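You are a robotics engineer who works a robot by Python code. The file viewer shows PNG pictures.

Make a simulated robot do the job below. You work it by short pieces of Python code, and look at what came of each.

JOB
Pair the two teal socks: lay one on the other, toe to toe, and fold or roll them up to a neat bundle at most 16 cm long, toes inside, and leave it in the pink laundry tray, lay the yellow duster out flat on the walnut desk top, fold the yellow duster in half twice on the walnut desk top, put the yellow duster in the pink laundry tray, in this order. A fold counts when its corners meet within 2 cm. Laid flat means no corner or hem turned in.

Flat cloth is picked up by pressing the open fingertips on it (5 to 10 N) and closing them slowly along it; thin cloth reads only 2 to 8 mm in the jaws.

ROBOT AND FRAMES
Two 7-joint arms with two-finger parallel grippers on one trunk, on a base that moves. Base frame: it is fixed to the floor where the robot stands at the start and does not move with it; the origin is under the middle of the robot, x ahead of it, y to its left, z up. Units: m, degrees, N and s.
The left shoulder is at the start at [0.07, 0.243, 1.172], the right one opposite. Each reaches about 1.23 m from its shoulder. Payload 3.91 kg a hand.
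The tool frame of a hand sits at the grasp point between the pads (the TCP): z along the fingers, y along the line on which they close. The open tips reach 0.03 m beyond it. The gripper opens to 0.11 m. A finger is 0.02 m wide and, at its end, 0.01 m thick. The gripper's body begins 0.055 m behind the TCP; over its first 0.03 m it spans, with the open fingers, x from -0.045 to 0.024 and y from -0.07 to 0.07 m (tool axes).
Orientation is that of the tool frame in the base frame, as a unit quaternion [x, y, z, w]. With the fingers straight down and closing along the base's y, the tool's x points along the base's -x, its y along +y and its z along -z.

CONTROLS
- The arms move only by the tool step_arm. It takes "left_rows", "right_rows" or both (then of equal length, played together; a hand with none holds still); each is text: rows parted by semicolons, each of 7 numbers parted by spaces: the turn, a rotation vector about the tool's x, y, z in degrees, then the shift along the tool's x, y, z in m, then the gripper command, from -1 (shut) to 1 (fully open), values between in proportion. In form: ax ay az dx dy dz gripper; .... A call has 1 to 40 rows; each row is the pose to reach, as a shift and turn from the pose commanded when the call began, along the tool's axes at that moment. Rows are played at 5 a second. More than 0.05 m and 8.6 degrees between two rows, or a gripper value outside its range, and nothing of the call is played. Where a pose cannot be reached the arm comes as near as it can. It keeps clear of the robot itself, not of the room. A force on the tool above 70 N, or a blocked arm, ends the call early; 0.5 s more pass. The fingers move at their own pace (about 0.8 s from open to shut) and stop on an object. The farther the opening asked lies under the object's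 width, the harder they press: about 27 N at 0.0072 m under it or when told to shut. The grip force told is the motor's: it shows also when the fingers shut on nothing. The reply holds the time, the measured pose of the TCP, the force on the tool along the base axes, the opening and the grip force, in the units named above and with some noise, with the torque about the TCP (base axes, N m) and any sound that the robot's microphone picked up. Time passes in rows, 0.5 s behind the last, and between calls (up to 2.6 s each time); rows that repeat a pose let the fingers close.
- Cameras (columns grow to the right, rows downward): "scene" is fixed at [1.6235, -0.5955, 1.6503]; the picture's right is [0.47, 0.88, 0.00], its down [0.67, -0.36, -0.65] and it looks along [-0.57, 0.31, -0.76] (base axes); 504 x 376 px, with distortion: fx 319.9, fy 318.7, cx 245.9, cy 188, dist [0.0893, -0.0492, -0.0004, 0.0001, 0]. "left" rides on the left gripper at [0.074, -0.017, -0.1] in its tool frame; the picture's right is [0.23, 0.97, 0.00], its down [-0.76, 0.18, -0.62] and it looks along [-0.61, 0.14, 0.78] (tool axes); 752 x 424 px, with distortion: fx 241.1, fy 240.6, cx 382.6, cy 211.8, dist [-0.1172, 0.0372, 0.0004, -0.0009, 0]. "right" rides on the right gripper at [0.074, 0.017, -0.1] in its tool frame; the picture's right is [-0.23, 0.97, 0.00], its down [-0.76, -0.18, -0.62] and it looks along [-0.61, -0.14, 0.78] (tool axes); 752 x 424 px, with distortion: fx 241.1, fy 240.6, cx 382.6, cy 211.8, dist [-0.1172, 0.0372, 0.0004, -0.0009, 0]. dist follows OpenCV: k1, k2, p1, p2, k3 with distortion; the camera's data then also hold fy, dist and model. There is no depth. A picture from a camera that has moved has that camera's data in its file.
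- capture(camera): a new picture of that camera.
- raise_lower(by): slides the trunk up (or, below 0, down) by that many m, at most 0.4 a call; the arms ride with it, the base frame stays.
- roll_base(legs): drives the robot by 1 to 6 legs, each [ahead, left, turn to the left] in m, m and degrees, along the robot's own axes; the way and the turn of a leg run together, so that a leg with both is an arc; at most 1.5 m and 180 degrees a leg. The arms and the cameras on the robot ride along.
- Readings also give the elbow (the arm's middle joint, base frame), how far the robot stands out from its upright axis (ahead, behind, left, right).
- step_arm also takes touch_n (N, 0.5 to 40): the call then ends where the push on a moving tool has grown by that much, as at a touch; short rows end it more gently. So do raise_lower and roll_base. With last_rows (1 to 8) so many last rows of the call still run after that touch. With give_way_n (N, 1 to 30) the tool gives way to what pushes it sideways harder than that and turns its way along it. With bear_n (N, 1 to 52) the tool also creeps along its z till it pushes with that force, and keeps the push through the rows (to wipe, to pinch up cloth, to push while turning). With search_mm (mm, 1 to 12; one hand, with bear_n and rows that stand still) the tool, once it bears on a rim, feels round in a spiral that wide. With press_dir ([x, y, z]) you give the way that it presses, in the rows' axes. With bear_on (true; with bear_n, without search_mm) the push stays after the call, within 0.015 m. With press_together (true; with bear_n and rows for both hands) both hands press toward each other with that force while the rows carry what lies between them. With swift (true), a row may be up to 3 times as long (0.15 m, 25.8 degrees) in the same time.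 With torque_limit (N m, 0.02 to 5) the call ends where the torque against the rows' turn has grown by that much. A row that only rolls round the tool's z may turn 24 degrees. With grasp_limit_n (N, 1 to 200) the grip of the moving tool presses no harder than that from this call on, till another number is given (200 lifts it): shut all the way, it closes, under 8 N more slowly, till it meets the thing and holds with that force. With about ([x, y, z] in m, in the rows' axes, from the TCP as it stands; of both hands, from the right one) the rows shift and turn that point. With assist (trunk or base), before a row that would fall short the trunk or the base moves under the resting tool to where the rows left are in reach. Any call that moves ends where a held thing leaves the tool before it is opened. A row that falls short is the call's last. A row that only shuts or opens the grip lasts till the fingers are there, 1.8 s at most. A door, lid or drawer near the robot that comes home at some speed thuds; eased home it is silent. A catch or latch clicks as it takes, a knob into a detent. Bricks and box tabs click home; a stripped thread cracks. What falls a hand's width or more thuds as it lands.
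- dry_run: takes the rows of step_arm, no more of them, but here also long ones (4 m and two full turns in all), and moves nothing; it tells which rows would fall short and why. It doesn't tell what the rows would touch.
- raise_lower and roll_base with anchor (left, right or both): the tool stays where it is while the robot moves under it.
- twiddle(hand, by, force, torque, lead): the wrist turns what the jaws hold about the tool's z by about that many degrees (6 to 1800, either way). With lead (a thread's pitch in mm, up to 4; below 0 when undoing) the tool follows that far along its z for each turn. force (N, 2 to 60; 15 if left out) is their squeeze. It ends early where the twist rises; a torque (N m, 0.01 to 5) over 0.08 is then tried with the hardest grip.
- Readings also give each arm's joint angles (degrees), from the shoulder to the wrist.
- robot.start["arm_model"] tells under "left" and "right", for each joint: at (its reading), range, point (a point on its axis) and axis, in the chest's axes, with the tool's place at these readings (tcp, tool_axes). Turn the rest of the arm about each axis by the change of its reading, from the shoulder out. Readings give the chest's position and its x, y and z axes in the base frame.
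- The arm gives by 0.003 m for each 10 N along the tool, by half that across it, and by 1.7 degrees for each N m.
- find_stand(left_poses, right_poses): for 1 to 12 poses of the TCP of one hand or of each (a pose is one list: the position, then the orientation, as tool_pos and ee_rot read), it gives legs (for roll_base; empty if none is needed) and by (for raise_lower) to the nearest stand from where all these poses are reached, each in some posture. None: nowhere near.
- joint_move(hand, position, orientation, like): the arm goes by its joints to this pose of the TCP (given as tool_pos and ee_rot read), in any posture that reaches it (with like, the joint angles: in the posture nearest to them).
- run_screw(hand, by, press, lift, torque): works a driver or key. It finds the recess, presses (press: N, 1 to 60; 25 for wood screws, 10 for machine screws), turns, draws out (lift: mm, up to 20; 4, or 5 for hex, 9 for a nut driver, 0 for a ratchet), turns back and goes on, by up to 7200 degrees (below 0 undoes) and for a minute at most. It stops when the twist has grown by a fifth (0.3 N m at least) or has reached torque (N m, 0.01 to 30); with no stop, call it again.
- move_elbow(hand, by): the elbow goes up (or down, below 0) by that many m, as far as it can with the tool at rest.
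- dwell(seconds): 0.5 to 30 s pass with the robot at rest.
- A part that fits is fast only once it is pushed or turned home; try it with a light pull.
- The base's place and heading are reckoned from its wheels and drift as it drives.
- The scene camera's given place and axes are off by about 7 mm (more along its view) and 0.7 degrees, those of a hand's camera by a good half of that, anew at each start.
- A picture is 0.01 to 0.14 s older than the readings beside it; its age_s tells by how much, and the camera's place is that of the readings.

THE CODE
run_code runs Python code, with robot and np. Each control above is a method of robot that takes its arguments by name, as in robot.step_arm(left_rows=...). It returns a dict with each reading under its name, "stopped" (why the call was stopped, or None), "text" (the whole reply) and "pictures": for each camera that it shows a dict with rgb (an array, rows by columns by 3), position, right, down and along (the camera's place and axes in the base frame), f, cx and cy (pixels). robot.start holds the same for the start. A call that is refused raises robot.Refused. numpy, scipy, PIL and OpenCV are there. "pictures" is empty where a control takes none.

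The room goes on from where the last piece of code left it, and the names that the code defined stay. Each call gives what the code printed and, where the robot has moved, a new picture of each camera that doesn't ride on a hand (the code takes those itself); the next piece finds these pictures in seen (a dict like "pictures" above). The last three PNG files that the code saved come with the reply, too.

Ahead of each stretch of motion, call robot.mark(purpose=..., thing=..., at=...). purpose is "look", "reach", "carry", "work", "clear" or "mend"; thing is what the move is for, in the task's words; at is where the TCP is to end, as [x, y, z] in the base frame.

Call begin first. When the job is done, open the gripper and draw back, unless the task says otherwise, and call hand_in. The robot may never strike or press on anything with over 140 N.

Request:
begin()

```text
The code runs in /workdir/runs/start0.
t: 0.0
left_tool_pos: [0.4279, 0.1504, 0.6251]
left_ee_rot: [0.0, 1.0, 0.001, -0.001]
left_contact_force: [0.1, 0.0, -0.4]
left_torque: [0.01, -0.01, -0.01]
left_width: 0.1099
left_grasp_force: 0.3
left_joint angles: [-10.9, 14.6, -20.8, 129.9, 10.3, -113.7, 27.7]
left_elbow: [0.0058, 0.3649, 0.6493]
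right_tool_pos: [0.6801, -0.4764, 1.094]
right_ee_rot: [0.0, 1.0, 0.0, -0.001]
right_contact_force: [1.0, -0.7, 0.8]
right_torque: [-0.03, 0.02, -0.01]
right_width: 0.11
right_grasp_force: 0.0
right_joint angles: [60.8, 65.8, -39.9, 110.3, -93.8, 115.3, -141.6]
right_elbow: [0.2977, -0.7233, 1.0769]
trunk travel left (down, up): [-0.617, 0.323]
robot x, y, heading: [0.001, -0.0018, 0.1]
stands out: [0.747, 0.27, 0.447, 0.826]
chest position: [0.0056, -0.0043, 1.1714]
chest axes: [[1.0, 0.0, -0.0055], [0.0, 1.0, 0.003], [0.0055, -0.003, 1.0]]
at 0 s; pictures: scene
```

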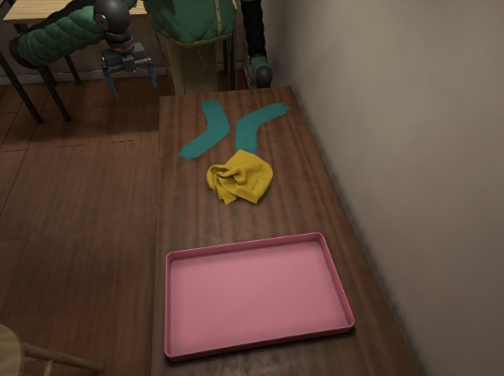

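```python
import numpy as np, cv2, json
from PIL import Image
print(robot.start.keys())
for k,v in robot.start.items():
    if k not in ('pictures','text'): print(k, v)
print({k:(v if k!='rgb' else v.shape) for k,v in robot.start['pictures']['scene'].items()})
P={}
for c in ['scene','left','right']:
    r=robot.capture(camera=c)
    p=r['pictures'][c]; P[c]=p
    print(c,{k:(v if k!='rgb' else v.shape) for k,v in p.items()})
    im=Image.fromarray(p['rgb'])
    s=3 if c=='scene' else 2
    im.resize((im.width*s,im.height*s),Image.LANCZOS).save(f'{c}0.png')
print([m for m in dir(robot) if not m.startswith('_')])
```

```text
dict_keys(['stopped', 'text', 't', 'left_tool_pos', 'left_ee_rot', 'left_contact_force', 'left_torque', 'left_width', 'left_grasp_force', 'left_joint angles', 'left_elbow', 'right_tool_pos', 'right_ee_rot', 'right_contact_force', 'right_torque', 'right_width', 'right_grasp_force', 'right_joint angles', 'right_elbow', 'trunk travel left (down, up)', 'robot x, y, heading', 'stands out', 'chest position', 'chest axes', 'pictures', 'arm_model'])
stopped None
t 0.0
left_tool_pos [0.4279, 0.1504, 0.6251]
left_ee_rot [0.0, 1.0, 0.001, -0.001]
left_contact_force [0.1, 0.0, -0.4]
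left_torque [0.01, -0.01, -0.01]
left_width 0.1099
left_grasp_force 0.3
left_joint angles [-10.9, 14.6, -20.8, 129.9, 10.3, -113.7, 27.7]
left_elbow [0.0058, 0.3649, 0.6493]
right_tool_pos [0.6801, -0.4764, 1.094]
right_ee_rot [0.0, 1.0, 0.0, -0.001]
right_contact_force [1.0, -0.7, 0.8]
right_torque [-0.03, 0.02, -0.01]
right_width 0.11
right_grasp_force 0.0
right_joint angles [60.8, 65.8, -39.9, 110.3, -93.8, 115.3, -141.6]
right_elbow [0.2977, -0.7233, 1.0769]
trunk travel left (down, up) [-0.617, 0.323]
robot x, y, heading [0.001, -0.0018, 0.1]
stands out [0.747, 0.27, 0.447, 0.826]
chest position [0.0056, -0.0043, 1.1714]
chest axes [[1.0, 0.0, -0.0055], [0.0, 1.0, 0.003], [0.0055, -0.003, 1.0]]
arm_model {'left': {'at': [-10.94, 14.56, -20.77, 129.91, 10.28, -113.72, 27.68], 'range': [[-66.0, 170.0], [-23.0, 147.0], [-147.0, 147.0], [2.0, 144.0], [-164.0, 164.0], [-115.0, 115.0], [-172.0, 172.0]], 'point': [[0.0636, 0.1593, 0.0006], [0.0636, 0.246, 0.0003], [0.0346, 0.2863, -0.1541], [0.0006, 0.3676, -0.5241], [0.1459, 0.2988, -0.4916], [0.4197, 0.1551, -0.3517], [0.4203, 0.1549, -0.4067]], 'axis': [[0.0, -1.0, 0.003], [0.9829, -0.0006, -0.1844], [0.1785, -0.2485, 0.952], [-0.392, -0.9055, -0.1629], [-0.8068, 0.4234, -0.4122], [-0.4646, -0.8855, -0.0002], [-0.0098, 0.0049, 0.9999]], 'slides': [False, False, False, False, False, False, False], 'tcp': [0.4216, 0.1542, -0.5416], 'tool_axes': [[-1.0, 0.0, -0.0098], [0.0, 1.0, -0.0049], [0.0098, -0.0049, -0.9999]]}, 'right': {'at': [60.77, 65.8, -39.94, 110.28, -93.78, 115.27, -141.59], 'range': [[-66.0, 170.0], [-23.0, 147.0], [-147.0, 147.0], [2.0, 144.0], [-164.0, 164.0], [-115.0, 115.0], [-172.0, 172.0]], 'point': [[0.0636, -0.1524, 0.0015], [0.0636, -0.239, 0.0018], [0.1218, -0.3871, -0.0299], [0.2904, -0.7228, -0.0896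], [0.4267, -0.6611, -0.0225], [0.6658, -0.4696, 0.1238], [0.6663, -0.4698, 0.0688]], 'axis': [[0.0, -1.0, 0.003], [-0.4835, -0.0026, -0.8753], [0.3588, -0.9127, -0.1955], [-0.3018, -0.3116, 0.901], [0.7042, 0.5642, 0.431], [-0.6214, 0.7834, -0.0103], [0.01, -0.0052, -0.9999]], 'slides': [False, False, False, False, False, False, False], 'tcp': [0.6677, -0.4705, -0.0662], 'tool_axes': [[-0.9999, -0.0001, -0.01], [-0.0001, 1.0, -0.0052], [0.01, -0.0052, -0.9999]]}}
{'position': array([ 1.6235, -0.5955,  1.6503]), 'right': array([0.4734, 0.8809, 0.    ]), 'down': array([ 0.6712, -0.3607, -0.6476]), 'along': array([-0.5704,  0.3065, -0.762 ]), 'f': 319.9, 'cx': 245.9, 'cy': 188.0, 'fy': 318.7, 'dist': array([ 0.0893, -0.0492, -0.0004,  0.0001,  0.    ]), 'model': 'radial', 'age_s': 0.033, 'rgb': (376, 504, 3)}
scene {'position': array([ 1.6235, -0.5955,  1.6503]), 'right': array([0.4734, 0.8809, 0.    ]), 'down': array([ 0.6712, -0.3607, -0.6476]), 'along': array([-0.5704,  0.3065, -0.762 ]), 'f': 319.9, 'cx': 245.9, 'cy': 188.0, 'fy': 318.7, 'dist': array([ 0.0893, -0.0492, -0.0004,  0.0001,  0.    ]), 'model': 'radial', 'age_s': 0.033, 'rgb': (376, 504, 3)}
left {'position': array([0.3548, 0.1322, 0.7262]), 'right': array([-0.2281,  0.9736,  0.001 ]), 'down': array([0.7621, 0.1779, 0.6224]), 'along': array([ 0.6059,  0.1427, -0.7827]), 'f': 241.1, 'cx': 382.6, 'cy': 211.8, 'fy': 240.6, 'dist': array([-0.1172,  0.0372,  0.0004, -0.0009,  0.    ]), 'model': 'radial', 'age_s': 0.043, 'rgb': (424, 752, 3)}
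right {'position': array([ 0.6066, -0.4604,  1.1939]), 'right': array([ 0.2262,  0.9741, -0.001 ]), 'down': array([ 0.7618, -0.1763,  0.6234]), 'along': array([ 0.607 , -0.1418, -0.7819]), 'f': 241.1, 'cx': 382.6, 'cy': 211.8, 'fy': 240.6, 'dist': array([-0.1172,  0.0372,  0.0004, -0.0009,  0.    ]), 'model': 'radial', 'age_s': 0.03, 'rgb': (424, 752, 3)}
['Refused', 'start']
at 0 s; pictures: scene0.png, left0.png, right0.png
```

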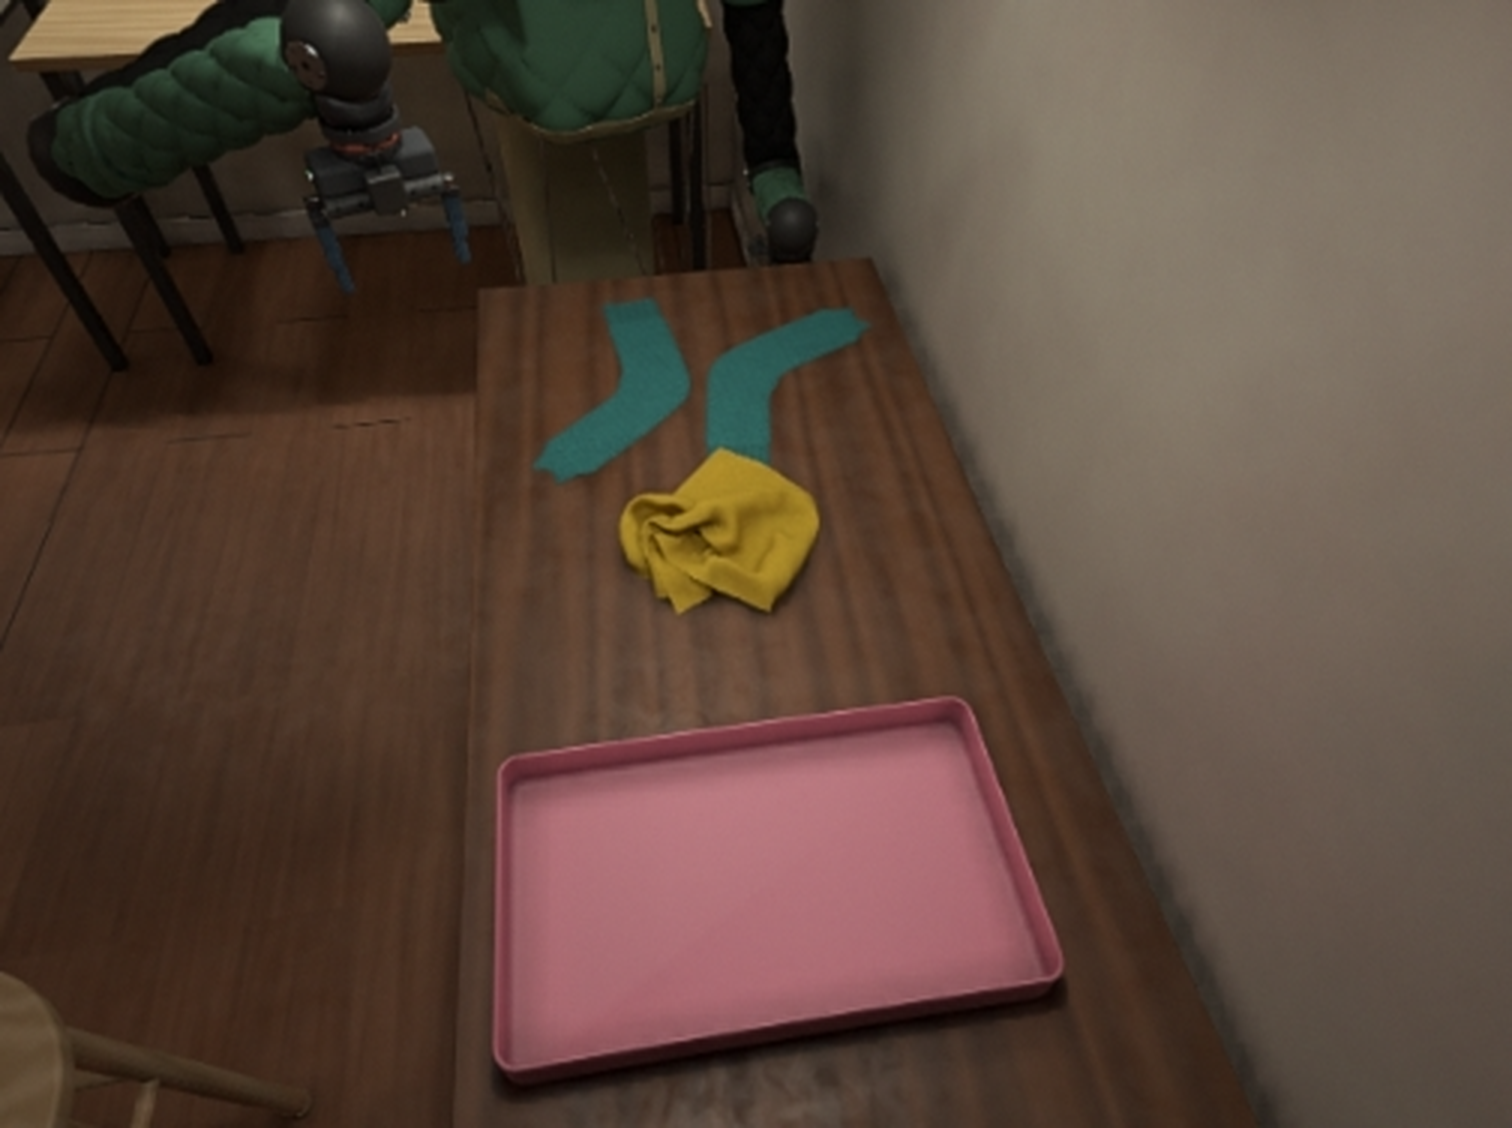

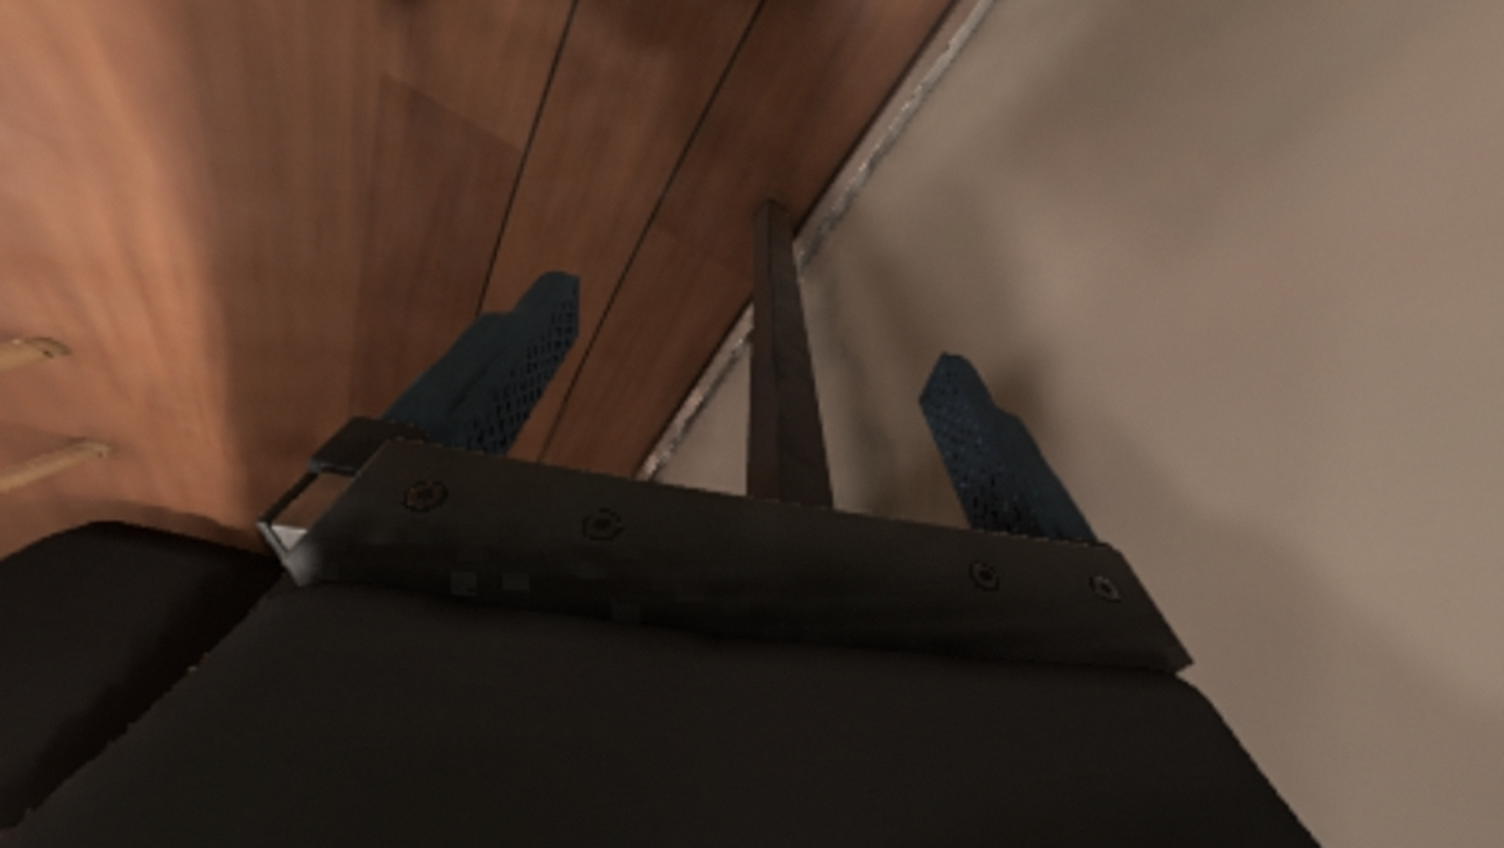

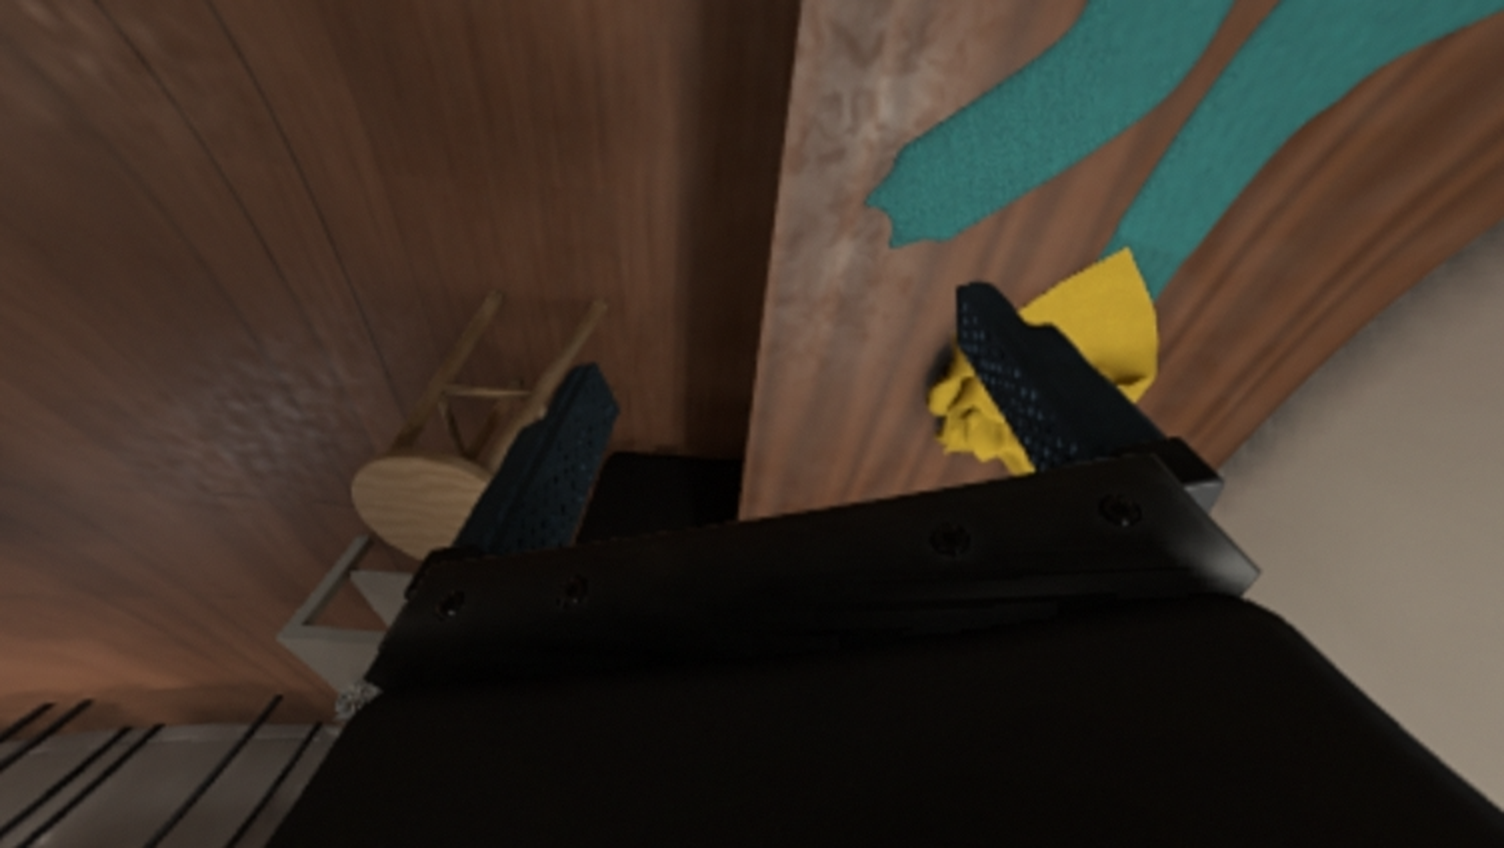

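```python
def Kof(p): return np.array([[p['f'],0,p['cx']],[0,p.get('fy',p['f']),p['cy']],[0,0,1.]])
def Rof(p): return np.array([p['right'],p['down'],p['along']])
def ray(p,uv):
    uv=np.array(uv,float).reshape(-1,1,2)
    n=cv2.undistortPointsIter(uv,Kof(p),np.array(p['dist']),None,None,(3,100,1e-10)).reshape(-1,2)
    d=np.c_[n,np.ones(len(n))]@Rof(p)
    return d/np.linalg.norm(d,axis=1,keepdims=True)
def onz(p,uv,z):
    d=ray(p,uv); o=np.array(p['position'])
    return o+d*((z-o[2])/d[:,2:3])
def proj(p,X):
    X=np.array(X,float).reshape(-1,3)
    c=(X-np.array(p['position']))@Rof(p).T
    x=c[:,0]/c[:,2]; y=c[:,1]/c[:,2]
    k1,k2,p1,p2,k3=p['dist']; r2=x*x+y*y
    f=1+k1*r2+k2*r2*r2+k3*r2**3
    xd=x*f+2*p1*x*y+p2*(r2+2*x*x); yd=y*f+p1*(r2+2*y*y)+2*p2*x*y
    uv=np.c_[xd*p['f']+p['cx'],yd*p.get('fy',p['f'])+p['cy']]
    uv[(c[:,2]<=0.01)|(r2>(1.6 if p['f']>300 else 5))]=-1000
    return uv
def tri(obs):
    A=np.zeros((3,3));b=np.zeros(3)
    for p,uv in obs:
        d=ray(p,uv)[0];M=np.eye(3)-np.outer(d,d);A+=M;b+=M@np.array(p['position'])
    X=np.linalg.solve(A,b)
    return X,[float(np.linalg.norm(np.cross(X-np.array(p['position']),ray(p,uv)[0]))) for p,uv in obs]
def S(u,v,s=3): return ((u+.5)/s-.5,(v+.5)/s-.5)
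for a,b in [((534,467),(865,202)),((559,481),(892,247)),((721,448),(1129,248))]:
    print(tri([(P['scene'],S(*a)),(P['right'],S(*b,s=2))]))
def crop(p,box,s,name):
    im=Image.fromarray(p['rgb']).crop(box); im.resize((im.width*s,im.height*s),Image.BICUBIC).save(name)
# average several frames to cut grain
def avg(c,n=6):
    ps=[robot.capture(camera=c)['pictures'][c] for _ in range(n)]
    p=dict(ps[-1]); p['rgb']=np.mean([q['rgb'].astype(float) for q in ps],0).round().astype(np.uint8); return p
PS0=avg('scene'); PR0=avg('right')
crop(PS0,(150,75,310,215),8,'c.png')
```

```text
(array([ 0.71489443, -0.40433536,  0.79492897]), [0.0009108428571401804, 0.0009108428571401886])
(array([ 0.75528683, -0.38642304,  0.79658293]), [0.0011719747618855298, 0.0011719747618856335])
(array([ 0.79678035, -0.17893979,  0.79510895]), [0.001966996170078993, 0.0019669961700789244])
at 0 s; pictures: c.png
```

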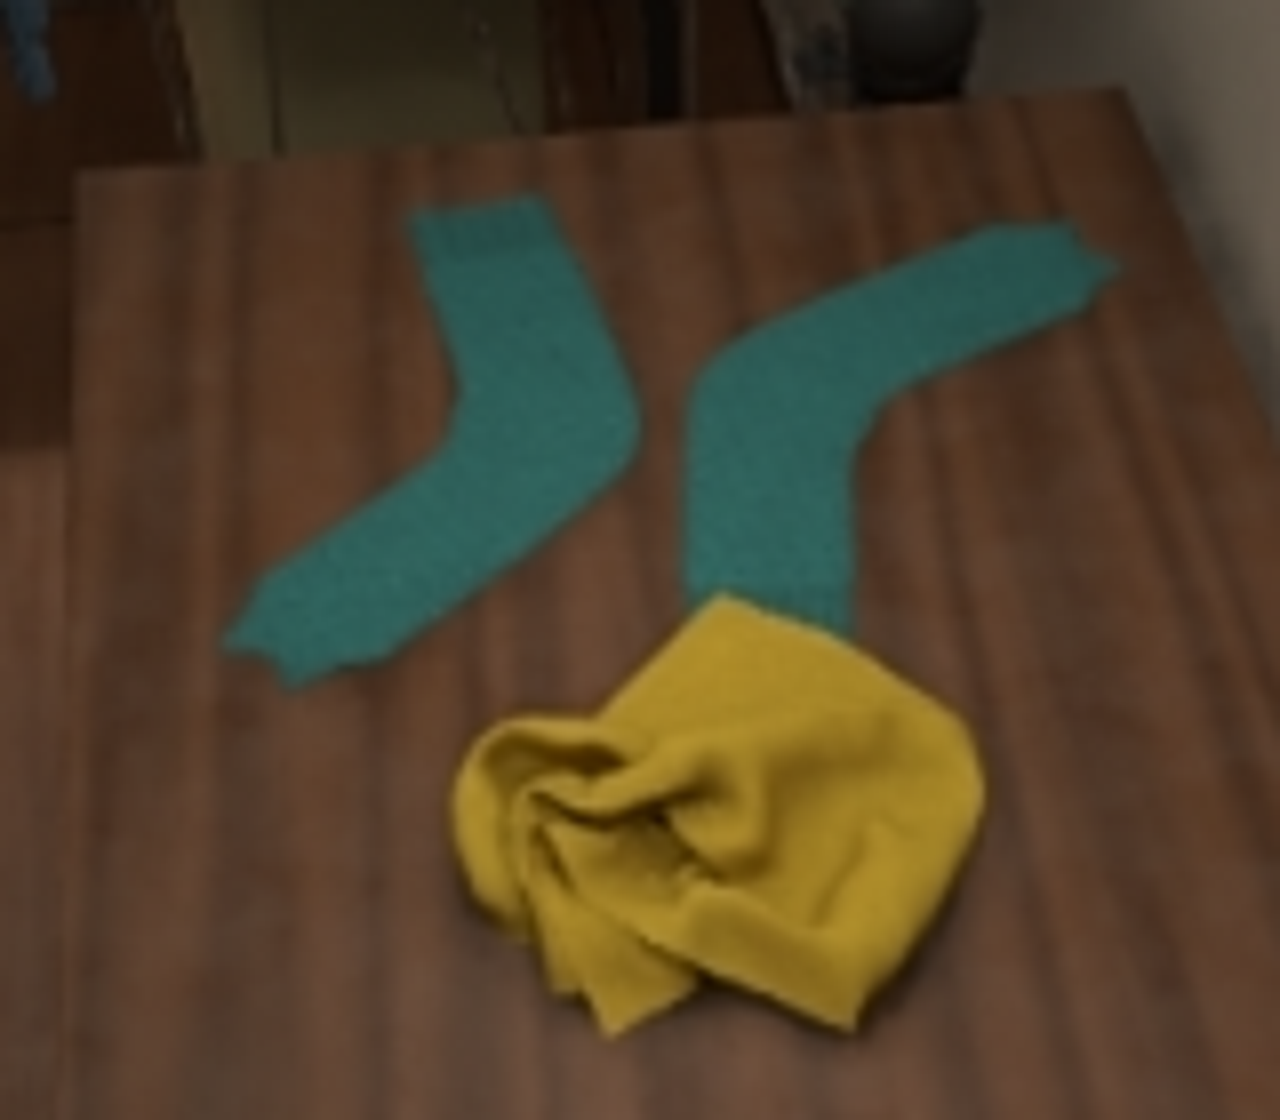

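```python
ZT=0.793
def top(p,x0,x1,y0,y1,z=None,res=0.001,grid=0.05,name=None,pts=(),polys=(),gain=1.0):
    # picture: up = +x, left = +y
    z=ZT if z is None else z
    xs=np.arange(x1,x0,-res); ys=np.arange(y1,y0,-res)
    X,Y=np.meshgrid(xs,ys,indexing='ij')
    uv=proj(p,np.c_[X.ravel(),Y.ravel(),np.full(X.size,z)]).astype(np.float32)
    im=cv2.remap(p['rgb'],uv[:,0].reshape(X.shape),uv[:,1].reshape(X.shape),cv2.INTER_CUBIC)
    raw=im.copy()
    im=np.clip(im*float(gain),0,255).astype(np.uint8)
    px=lambda x,y:(int(round((y1-y)/res)),int(round((x1-x)/res)))
    if grid:
        ov=im.copy()
        for x in np.arange(np.ceil(x0/grid)*grid,x1,grid): cv2.line(ov,px(x,y1),px(x,y0),(255,255,255),1)
        for y in np.arange(np.ceil(y0/grid)*grid,y1,grid): cv2.line(ov,px(x0,y),px(x1,y),(255,255,255),1)
        im=cv2.addWeighted(ov,0.22,im,0.78,0)
        for x in np.arange(np.ceil(x0/grid)*grid,x1,grid): cv2.putText(im,f'{x:.2f}',(2,px(x,y1)[1]-2),0,0.42,(255,255,255),1)
        for y in np.arange(np.ceil(y0/grid)*grid,y1,grid): cv2.putText(im,f'{y:.2f}',(px(x0,y)[0]-16,12),0,0.4,(255,255,255),1)
    for q in pts: cv2.circle(im,px(q[0],q[1]),4,(255,0,0),1)
    for pl in polys: cv2.polylines(im,[np.array([px(q[0],q[1]) for q in pl])],True,(255,60,60),1)
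    if name: Image.fromarray(im).save(name)
    return raw
top(PS0,0.3,1.65,-0.85,0.3,name='top.png',gain=1.4)
for n,uv in dict(c1=(478,290),c2=(872,258),e1=(454,1120),e2=(1255,1120)).items(): print(n,onz(PS0,S(*uv),ZT))
for n,uv in dict(t1=(505,760),t2=(960,697),t3=(1062,975),t4=(503,1072)).items(): print(n,onz(PS0,S(*uv),ZT+0.03))
```

```text
c1 [[ 0.30662995 -0.33952329  0.793     ]]
c2 [[0.5158703  0.24024942 0.793     ]]
e1 [[ 1.37436515 -0.71080404  0.793     ]]
e2 [[ 1.66327058 -0.16740703  0.793     ]]
t1 [[ 1.11496768 -0.57629147  0.823     ]]
t2 [[ 1.26398004 -0.14933045  0.823     ]]
t3 [[ 1.51763368 -0.23901195  0.823     ]]
t4 [[ 1.37013169 -0.66473637  0.823     ]]
at 0 s; pictures: top.png
```

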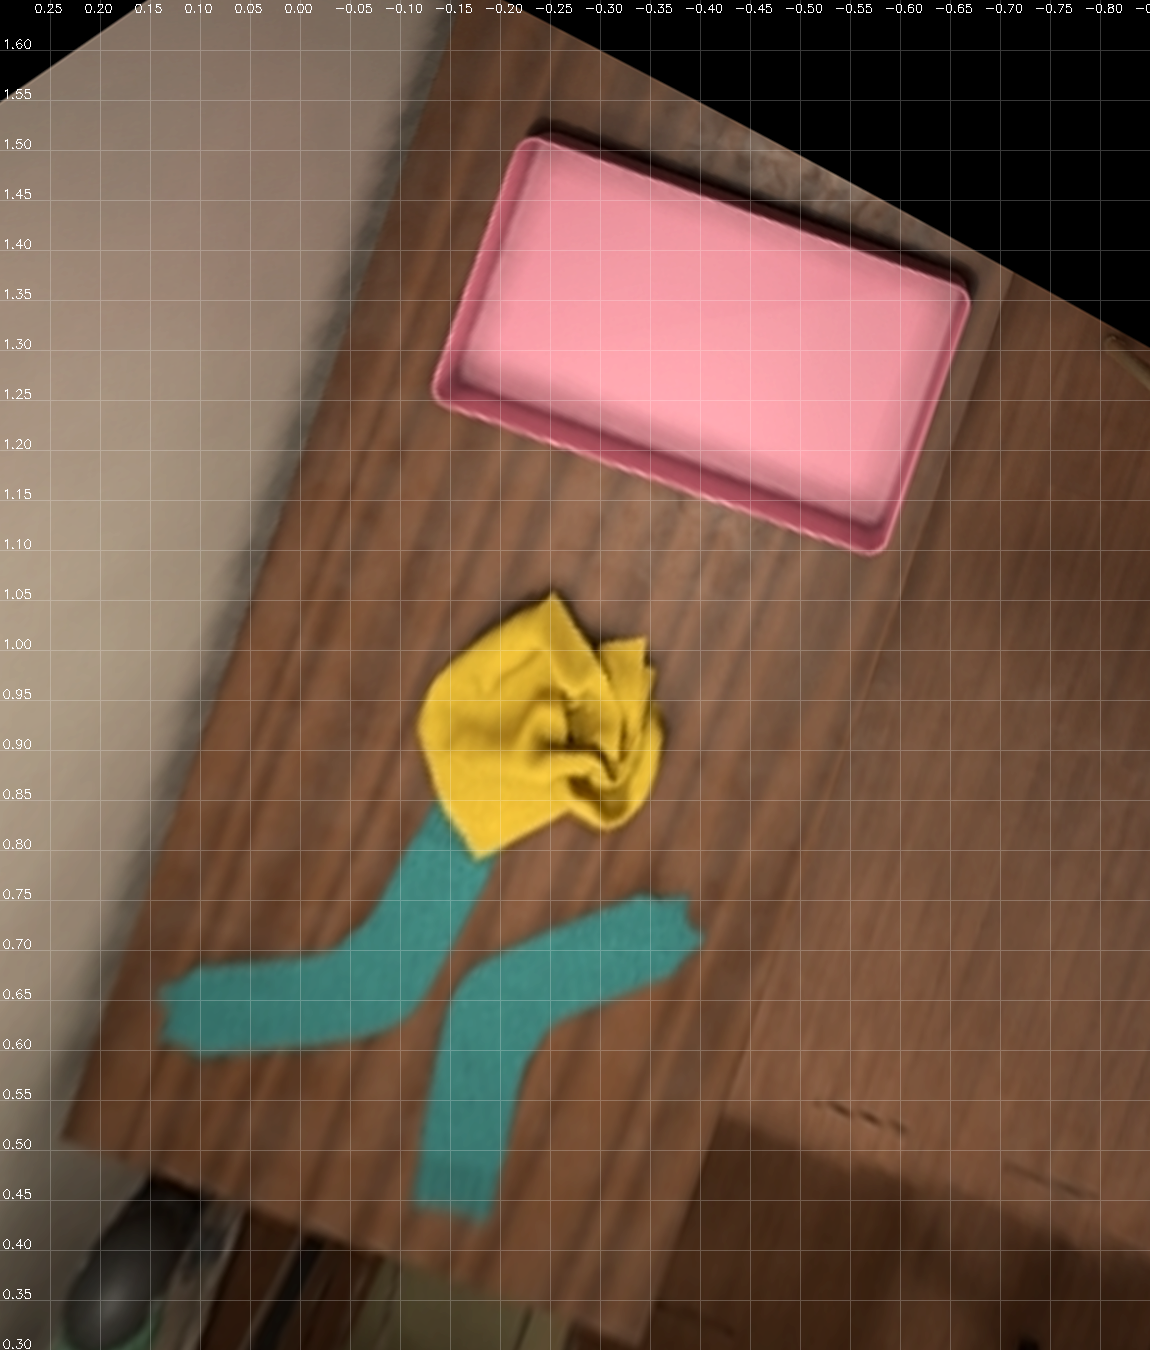

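```python
c1=onz(PS0,S(478,290),ZT)[0]; e1=onz(PS0,S(454,1120),ZT)[0]
U=(e1-c1)[:2];U/=np.linalg.norm(U);V=np.array([-U[1],U[0]]); print(U,np.degrees(np.arctan2(U[1],U[0])))
def uvz(X):
    X=np.array(X,float).reshape(-1,3); d=X[:,:2]-c1[:2]; return np.round(np.c_[d@U,d@V,X[:,2]],3)
print('robot',uvz([0,0,0]))
for n,uv in dict(leg1=(120,368),leg2=(203,362),leg3=(235,250),leg4=(680,222),sk1=(20,255),sk2=(480,224),sk3=(730,207),sk4=(745,255),stoolfoot=(303,1105)).items(): print(n,uvz(onz(PS0,S(*uv),0)))
for n,uv in dict(tb1=(12,62),tb2=(440,42),tb3=(50,0)).items(): print(n,uvz(onz(PS0,S(*uv),0.75)))
for n,uv in dict(sf1=(495,297),sf2=(598,307),blk1=(612,455),blk2=(740,462),g1=(280,697),g2=(50,707),g3=(360,540),g4=(283,635)).items(): print(n,uvz(onz(PR0,S(*uv,s=2),0)))
for z in (0.45,0.6,0.7): print('seat',z,uvz(onz(PR0,S(430,505,s=2),z)),uvz(onz(PR0,S(352,490,s=2),z)),uvz(onz(PS0,S(72,1060),z)),uvz(onz(PS0,S(0,975),z)))
for n,uv in dict(w1=(975,5),w2=(795,240),w3=(640,475),leg=(770,205)).items(): print(n,uvz(onz(P['left'],S(*uv,s=2),0)))
g=lambda p:(255*(p['rgb']/255.)**0.6).astype(np.uint8)
Image.fromarray(g(PR0)).resize((1504,848),Image.BICUBIC).save('a.png')
Image.fromarray(g(PS0)).crop((0,0,300,130)).resize((1500,650),Image.BICUBIC).save('b.png')
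```

```text
[ 0.94452573 -0.32843744] -19.173962117138018
robot [[-0.401  0.22   0.   ]]
leg1 [[-0.991 -1.094  0.   ]]
leg2 [[-0.988 -0.889  0.   ]]
leg3 [[-1.536 -0.894  0.   ]]
leg4 [[-1.512  0.454  0.   ]]
sk1 [[-1.588 -1.501  0.   ]]
sk2 [[-1.591 -0.173  0.   ]]
sk3 [[-1.577  0.626  0.   ]]
sk4 [[-1.294  0.629  0.   ]]
stoolfoot [[ 0.889 -0.398  0.   ]]
tb1 [[-1.023 -0.961  0.75 ]]
tb2 [[-1.02  -0.097  0.75 ]]
tb3 [[-1.356 -0.976  0.75 ]]
sf1 [[ 0.909 -0.692  0.   ]]
sf2 [[ 0.915 -0.409  0.   ]]
blk1 [[ 1.458 -0.418  0.   ]]
blk2 [[1.442 0.015 0.   ]]
g1 [[ 4.035 -2.998  0.   ]]
g2 [[ 4.077 -4.24   0.   ]]
g3 [[ 2.093 -1.586  0.   ]]
g4 [[ 3.077 -2.462  0.   ]]
seat 0.45 [[ 1.25  -0.737  0.45 ]] [[ 1.222 -0.923  0.45 ]] [[ 0.919 -0.494  0.45 ]] [[ 0.809 -0.602  0.45 ]]
seat 0.6 [[ 1.063 -0.592  0.6  ]] [[ 1.04 -0.74  0.6 ]] [[ 0.97  -0.408  0.6  ]] [[ 0.873 -0.503  0.6  ]]
seat 0.7 [[ 0.939 -0.495  0.7  ]] [[ 0.92  -0.618  0.7  ]] [[ 1.004 -0.351  0.7  ]] [[ 0.917 -0.437  0.7  ]]
w1 [[-0.3    0.639  0.   ]]
w2 [[0.057 0.619 0.   ]]
w3 [[0.637 0.62  0.   ]]
leg [[0.034 0.56  0.   ]]
at 0 s; pictures: a.png, b.png
```

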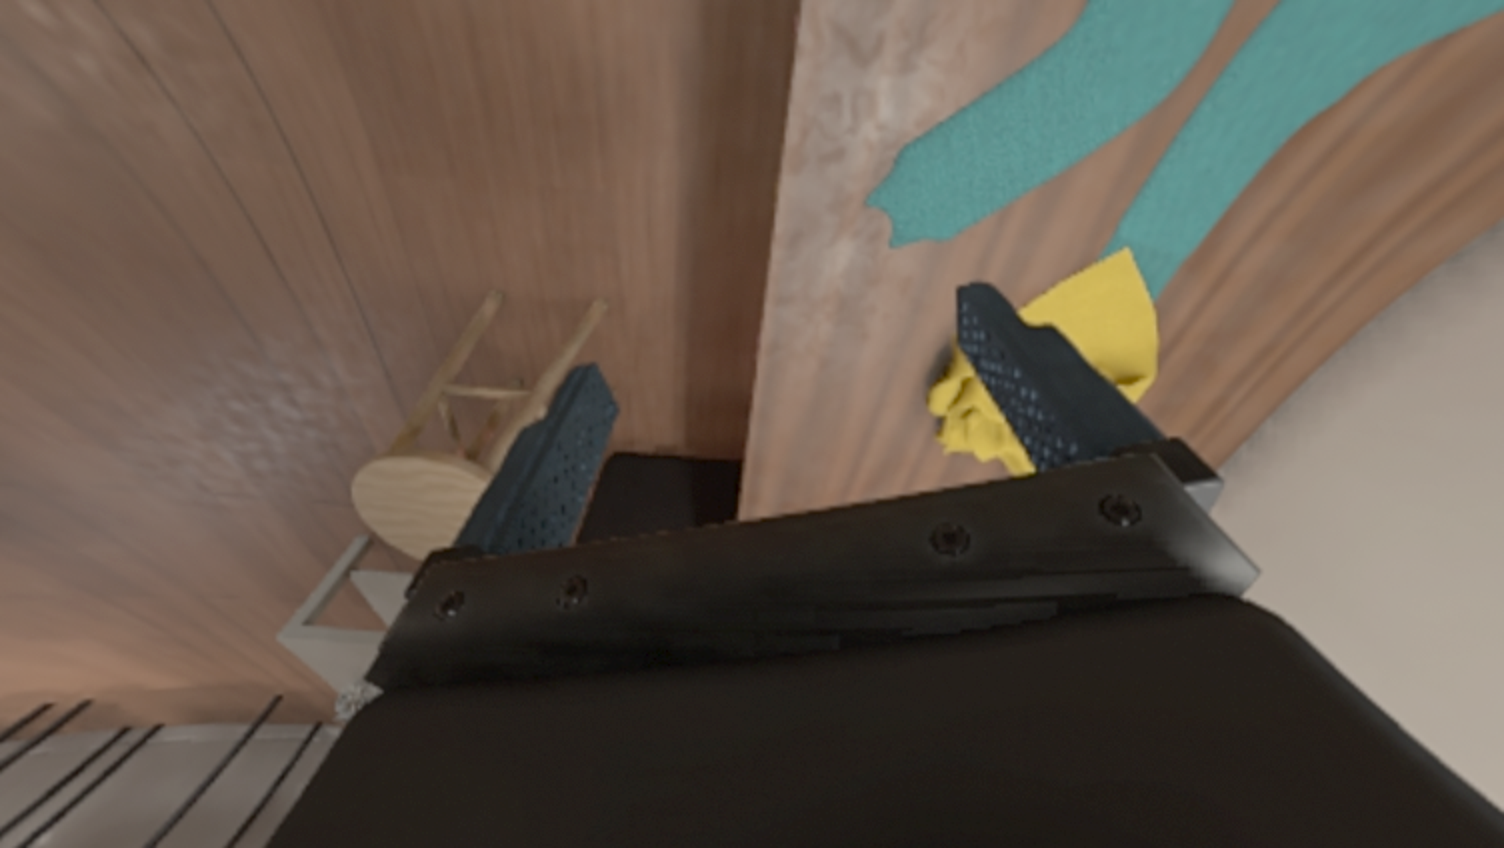

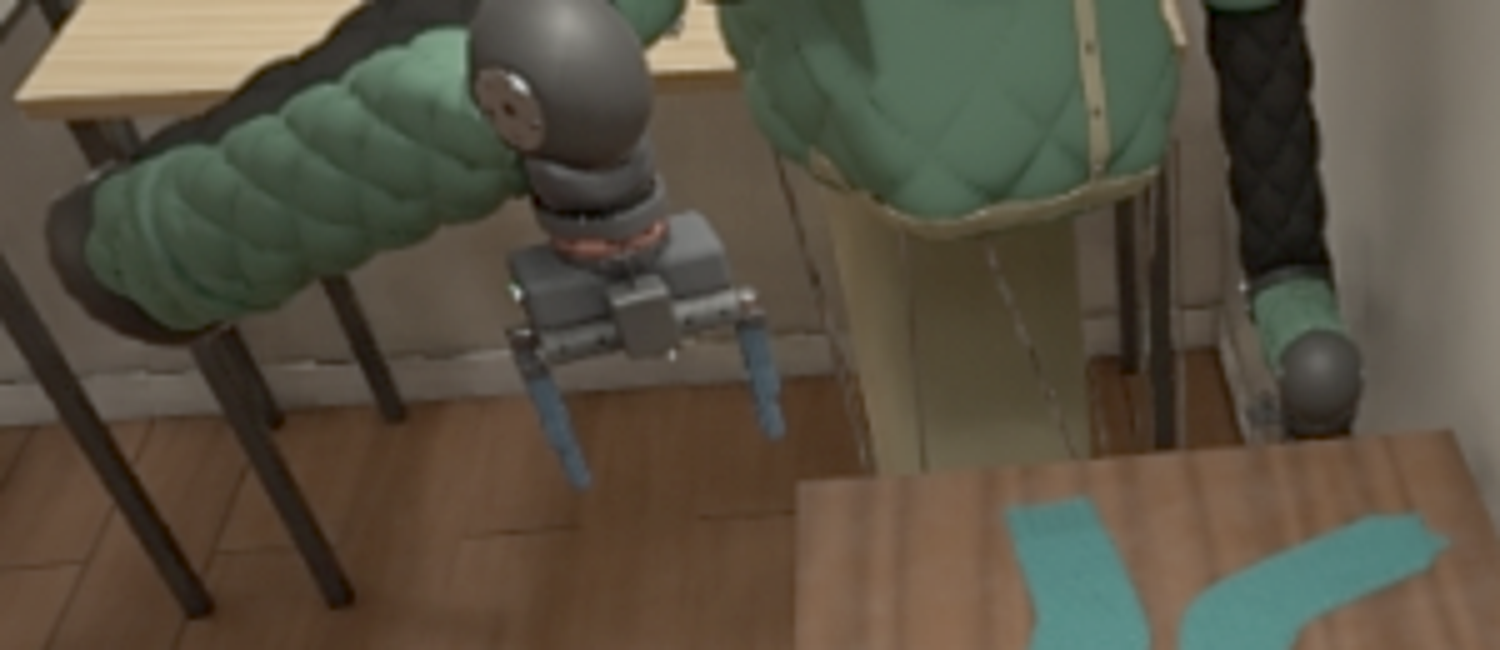

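```python
from scipy.spatial.transform import Rotation as Rot, Slerp
from scipy.interpolate import PchipInterpolator, CubicSpline
LAST=dict(robot.start); CMD={}; GR={'left':1.0,'right':1.0}
def sync(r,hands=('left','right')):
    for h in hands: CMD[h]=(np.array(r[h+'_tool_pos'],float),Rot.from_quat(r[h+'_ee_rot']))
sync(LAST)
def show(r,hands=('left','right')):
    global LAST; LAST=r
    print('t',r.get('t'),'stopped:',r['stopped'],'| base',r.get('robot x, y, heading'))
    for h in hands:
        print(' ',h,r[h+'_tool_pos'],'F',r[h+'_contact_force'],'w',r[h+'_width'],'g',r[h+'_grasp_force'],'q',r[h+'_joint angles'],'elb',r[h+'_elbow'])
    ex=[l for l in r['text'].split('\n') if not l.startswith(('left_','right_','t:','trunk travel','robot x','stands out','chest '))]
    if ex: print('  ',ex)
def Rdown(yaw): return Rot.from_euler('z',yaw,degrees=True)*Rot.from_matrix(np.diag([-1.,1,-1]))
AU=np.degrees(np.arctan2(U[1],U[0]))
def leg_to(cur,goal):
    # cur, goal: x,y,heading in base frame; constant twist
    d=np.array(goal[:2])-np.array(cur[:2]); th=np.radians(goal[2]-cur[2]); a=np.radians(cur[2])+th/2
    k=1 if abs(th)<1e-6 else (th/2)/np.sin(th/2)
    return [float(k*(d[0]*np.cos(a)+d[1]*np.sin(a))),float(k*(-d[0]*np.sin(a)+d[1]*np.cos(a))),float(np.degrees(th))]
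def duv(u,v): return c1[:2]+u*U+v*V
g1=[*duv(-0.45,-0.40),25.0]
l1=leg_to(LAST['robot x, y, heading'],g1); print(g1,l1)
robot.mark(purpose='reach',thing='teal sock',at=[0.635,0.11,0.83])
r=robot.roll_base(legs=[l1]); show(r); sync(r); print(r['stands out'])
print(uvz(r['left_tool_pos']),uvz([*r['robot x, y, heading'][:2],0]))
```

```text
[np.float64(-0.24978160393533347), np.float64(-0.5695367306782679), 25.0] [-0.37106718351178114, -0.503632892792979, 24.9]
t 4.0 stopped: None | base [-0.2426, -0.5832, 25.7]
  left [0.0762, -0.2617, 0.6248] F [0.6, 0.1, 0.5] w 0.1099 g 0.0 q [-10.9, 14.5, -20.8, 129.9, 10.2, -113.8, 27.7] elb [-0.401, -0.2548, 0.6486]
  right [0.5759, -0.7165, 1.0943] F [0.2, 0.0, 0.6] w 0.11 g 0.0 q [60.8, 65.8, -39.9, 110.2, -93.7, 115.3, -141.6] elb [0.3414, -1.1068, 1.0771]
[0.747, 0.27, 0.447, 0.826]
[[-0.243 -0.002  0.625]] [[-0.439 -0.411  0.   ]]
at 4 s; pictures: scene
```

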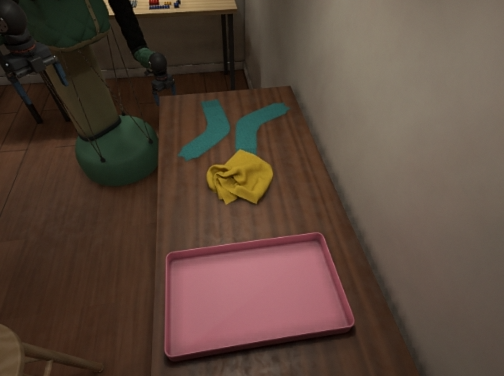

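```python
def ease(t): return t*t*(3-2*t)
def path(start,wps,v=0.2,w=35.,n=None,smooth=True,g0=None):
    """start=(p,R); wps: list of (p,R,g); returns list of (p,R,g) at 5 Hz on a smooth curve"""
    ps=[np.array(start[0],float)]+[np.array(a[0],float) for a in wps]
    Rs=[start[1]]+[a[1] for a in wps]; gs=[g0]+[a[2] for a in wps]
    T=[0]
    for i in range(1,len(ps)):
        T.append(T[-1]+max(np.linalg.norm(ps[i]-ps[i-1])/v,np.degrees((Rs[i-1].inv()*Rs[i]).magnitude())/w,0.05))
    T=np.array(T)
    f=PchipInterpolator(T,np.array(ps)) if (smooth and len(ps)>2) else (lambda t:np.array([np.interp(t,T,np.array(ps)[:,k]) for k in range(3)]).T)
    sl=Slerp(T,Rot.concatenate(Rs))
    if n is None: n=int(np.ceil(T[-1]*5))+2
    wts=np.ones(n); 
    if n>=6: wts[[0,-1]]=0.33; wts[[1,-2]]=0.7
    elif n>=3: wts[[0,-1]]=0.6
    ts=np.clip(np.cumsum(wts)/wts.sum()*T[-1],0,T[-1])
    return [(np.array(f(t)),sl(t),float(np.interp(t,T,gs))) for t in ts]
def rows(h,seq):
    p0,R0=CMD[h]; out=[]
    for p,R,g in seq:
        a=np.degrees((R0.inv()*R).as_rotvec()); d=R0.inv().apply(p-p0)
        out.append(' '.join(f'{x:.3f}' for x in a)+' '+' '.join(f'{x:.5f}' for x in d)+f' {np.clip(g,-1,1):.4f}')
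    return '; '.join(out)
def mk(h,wps,**k): return path(CMD[h],wps,g0=GR[h],**k)
def mk2(wl,wr,**k):
    n=max(len(mk('left',wl,**k)),len(mk('right',wr,**k))); k['n']=n
    return dict(left=mk('left',wl,**k),right=mk('right',wr,**k))
def dry(**seqs):
    r=robot.dry_run(**{h+'_rows':rows(h,s) for h,s in seqs.items()}); print('DRY',r['text']); return r
def run(left=None,right=None,quiet=False,**opt):
    seqs={h:s for h,s in (('left',left),('right',right)) if s is not None}
    r=robot.step_arm(**{h+'_rows':rows(h,s) for h,s in seqs.items()},**opt)
    for h,s in seqs.items():
        GR[h]=s[-1][2]
        if r['stopped'] or 'bear_n' in opt or np.linalg.norm(np.array(r[h+'_tool_pos'])-s[-1][0])>0.006: sync(r,(h,))
        else: CMD[h]=(s[-1][0].copy(),s[-1][1])
    global LAST; LAST=r
    if not quiet: show(r,tuple(seqs))
    return r
def gw(w): return w/0.055-1
def rel(x,y,z):
    bx,by,h=LAST['robot x, y, heading']; a=np.radians(h)
    return np.array([bx+x*np.cos(a)-y*np.sin(a),by+x*np.sin(a)+y*np.cos(a),z])
hd=LAST['robot x, y, heading'][2]
s=mk('left',[(rel(0.46,0.36,1.02),Rdown(hd),gw(0.11))])
print(len(s)); dry(left=s)
```

```text
14
DRY every row is in reach
at 4 s; pictures: scene
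```

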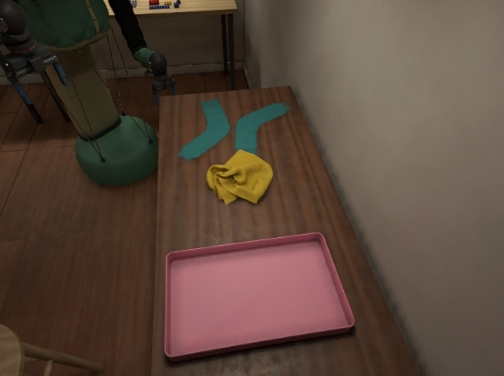

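```python
robot.mark(purpose='reach',thing='teal sock',at=[float(x) for x in s[-1][0]])
r=run(left=s); print(r['stands out'],r['chest position'],uvz(r['left_elbow']),uvz(r['right_elbow']))
```

```text
t 8.0 stopped: None | base [-0.2426, -0.5829, 25.7]
  left [0.017, -0.0584, 1.0203] F [0.7, -0.2, 0.8] w 0.1099 g 0.0 q [41.7, 76.1, -31.1, 142.5, 92.5, -105.1, 61.1] elb [-0.4022, 0.1871, 1.0799]
   ["left joints allow a turn about the tool's z of: [230.0, -110.0]"]
[0.747, 0.27, 0.854, 0.824] [-0.2359, -0.5805, 1.1684] [[-0.842  0.265  1.08 ]] [[ 0.284 -0.716  1.078]]
at 8 s; pictures: scene
```

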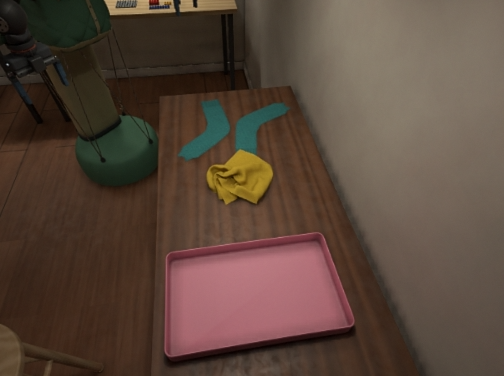

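```python
g2=[*duv(0.34,-0.41),AU+90]
l2=leg_to(LAST['robot x, y, heading'],g2); print(g2,l2)
robot.mark(purpose='reach',thing='teal sock',at=[0.635,0.11,0.83])
r=robot.roll_base(legs=[l2]); show(r); sync(r)
print(uvz(r['left_tool_pos']),uvz(r['right_tool_pos']),uvz([*r['robot x, y, heading'][:2],0]))
PL1=avg('left',4);PR1=avg('right',4);PS1=avg('scene',6)
def big(p,name,s=2,gamma=0.8): 
    im=Image.fromarray((255*(p['rgb']/255.)**gamma).astype(np.uint8)); im.resize((im.width*s,im.height*s),Image.BICUBIC).save(name)
big(PL1,'a.png');big(PR1,'b.png')
```

```text
[np.float64(0.4931093444584026), np.float64(-0.8384475686797422), np.float64(70.82603788286198)] [0.306951075660923, -0.7380420697780966, 45.12603788286198]
t 12.4 stopped: None | base [0.4957, -0.8486, 71.3]
  left [0.307, -0.2936, 1.0207] F [0.3, 0.2, 0.3] w 0.1099 g 0.0 q [41.7, 76.3, -31.0, 142.7, 92.6, -105.0, 61.1] elb [-0.1624, -0.4181, 1.0817]
  right [1.1663, -0.3577, 1.0953] F [0.0, 0.0, 0.8] w 0.11 g 0.1 q [60.7, 66.1, -39.7, 110.3, -93.5, 115.2, -141.7] elb [1.2813, -0.804, 1.0774]
[[-0.015  0.043  1.021]] [[0.818 0.265 1.095]] [[ 0.346 -0.419  0.   ]]
at 12 s; pictures: scene, a.png, b.png
```

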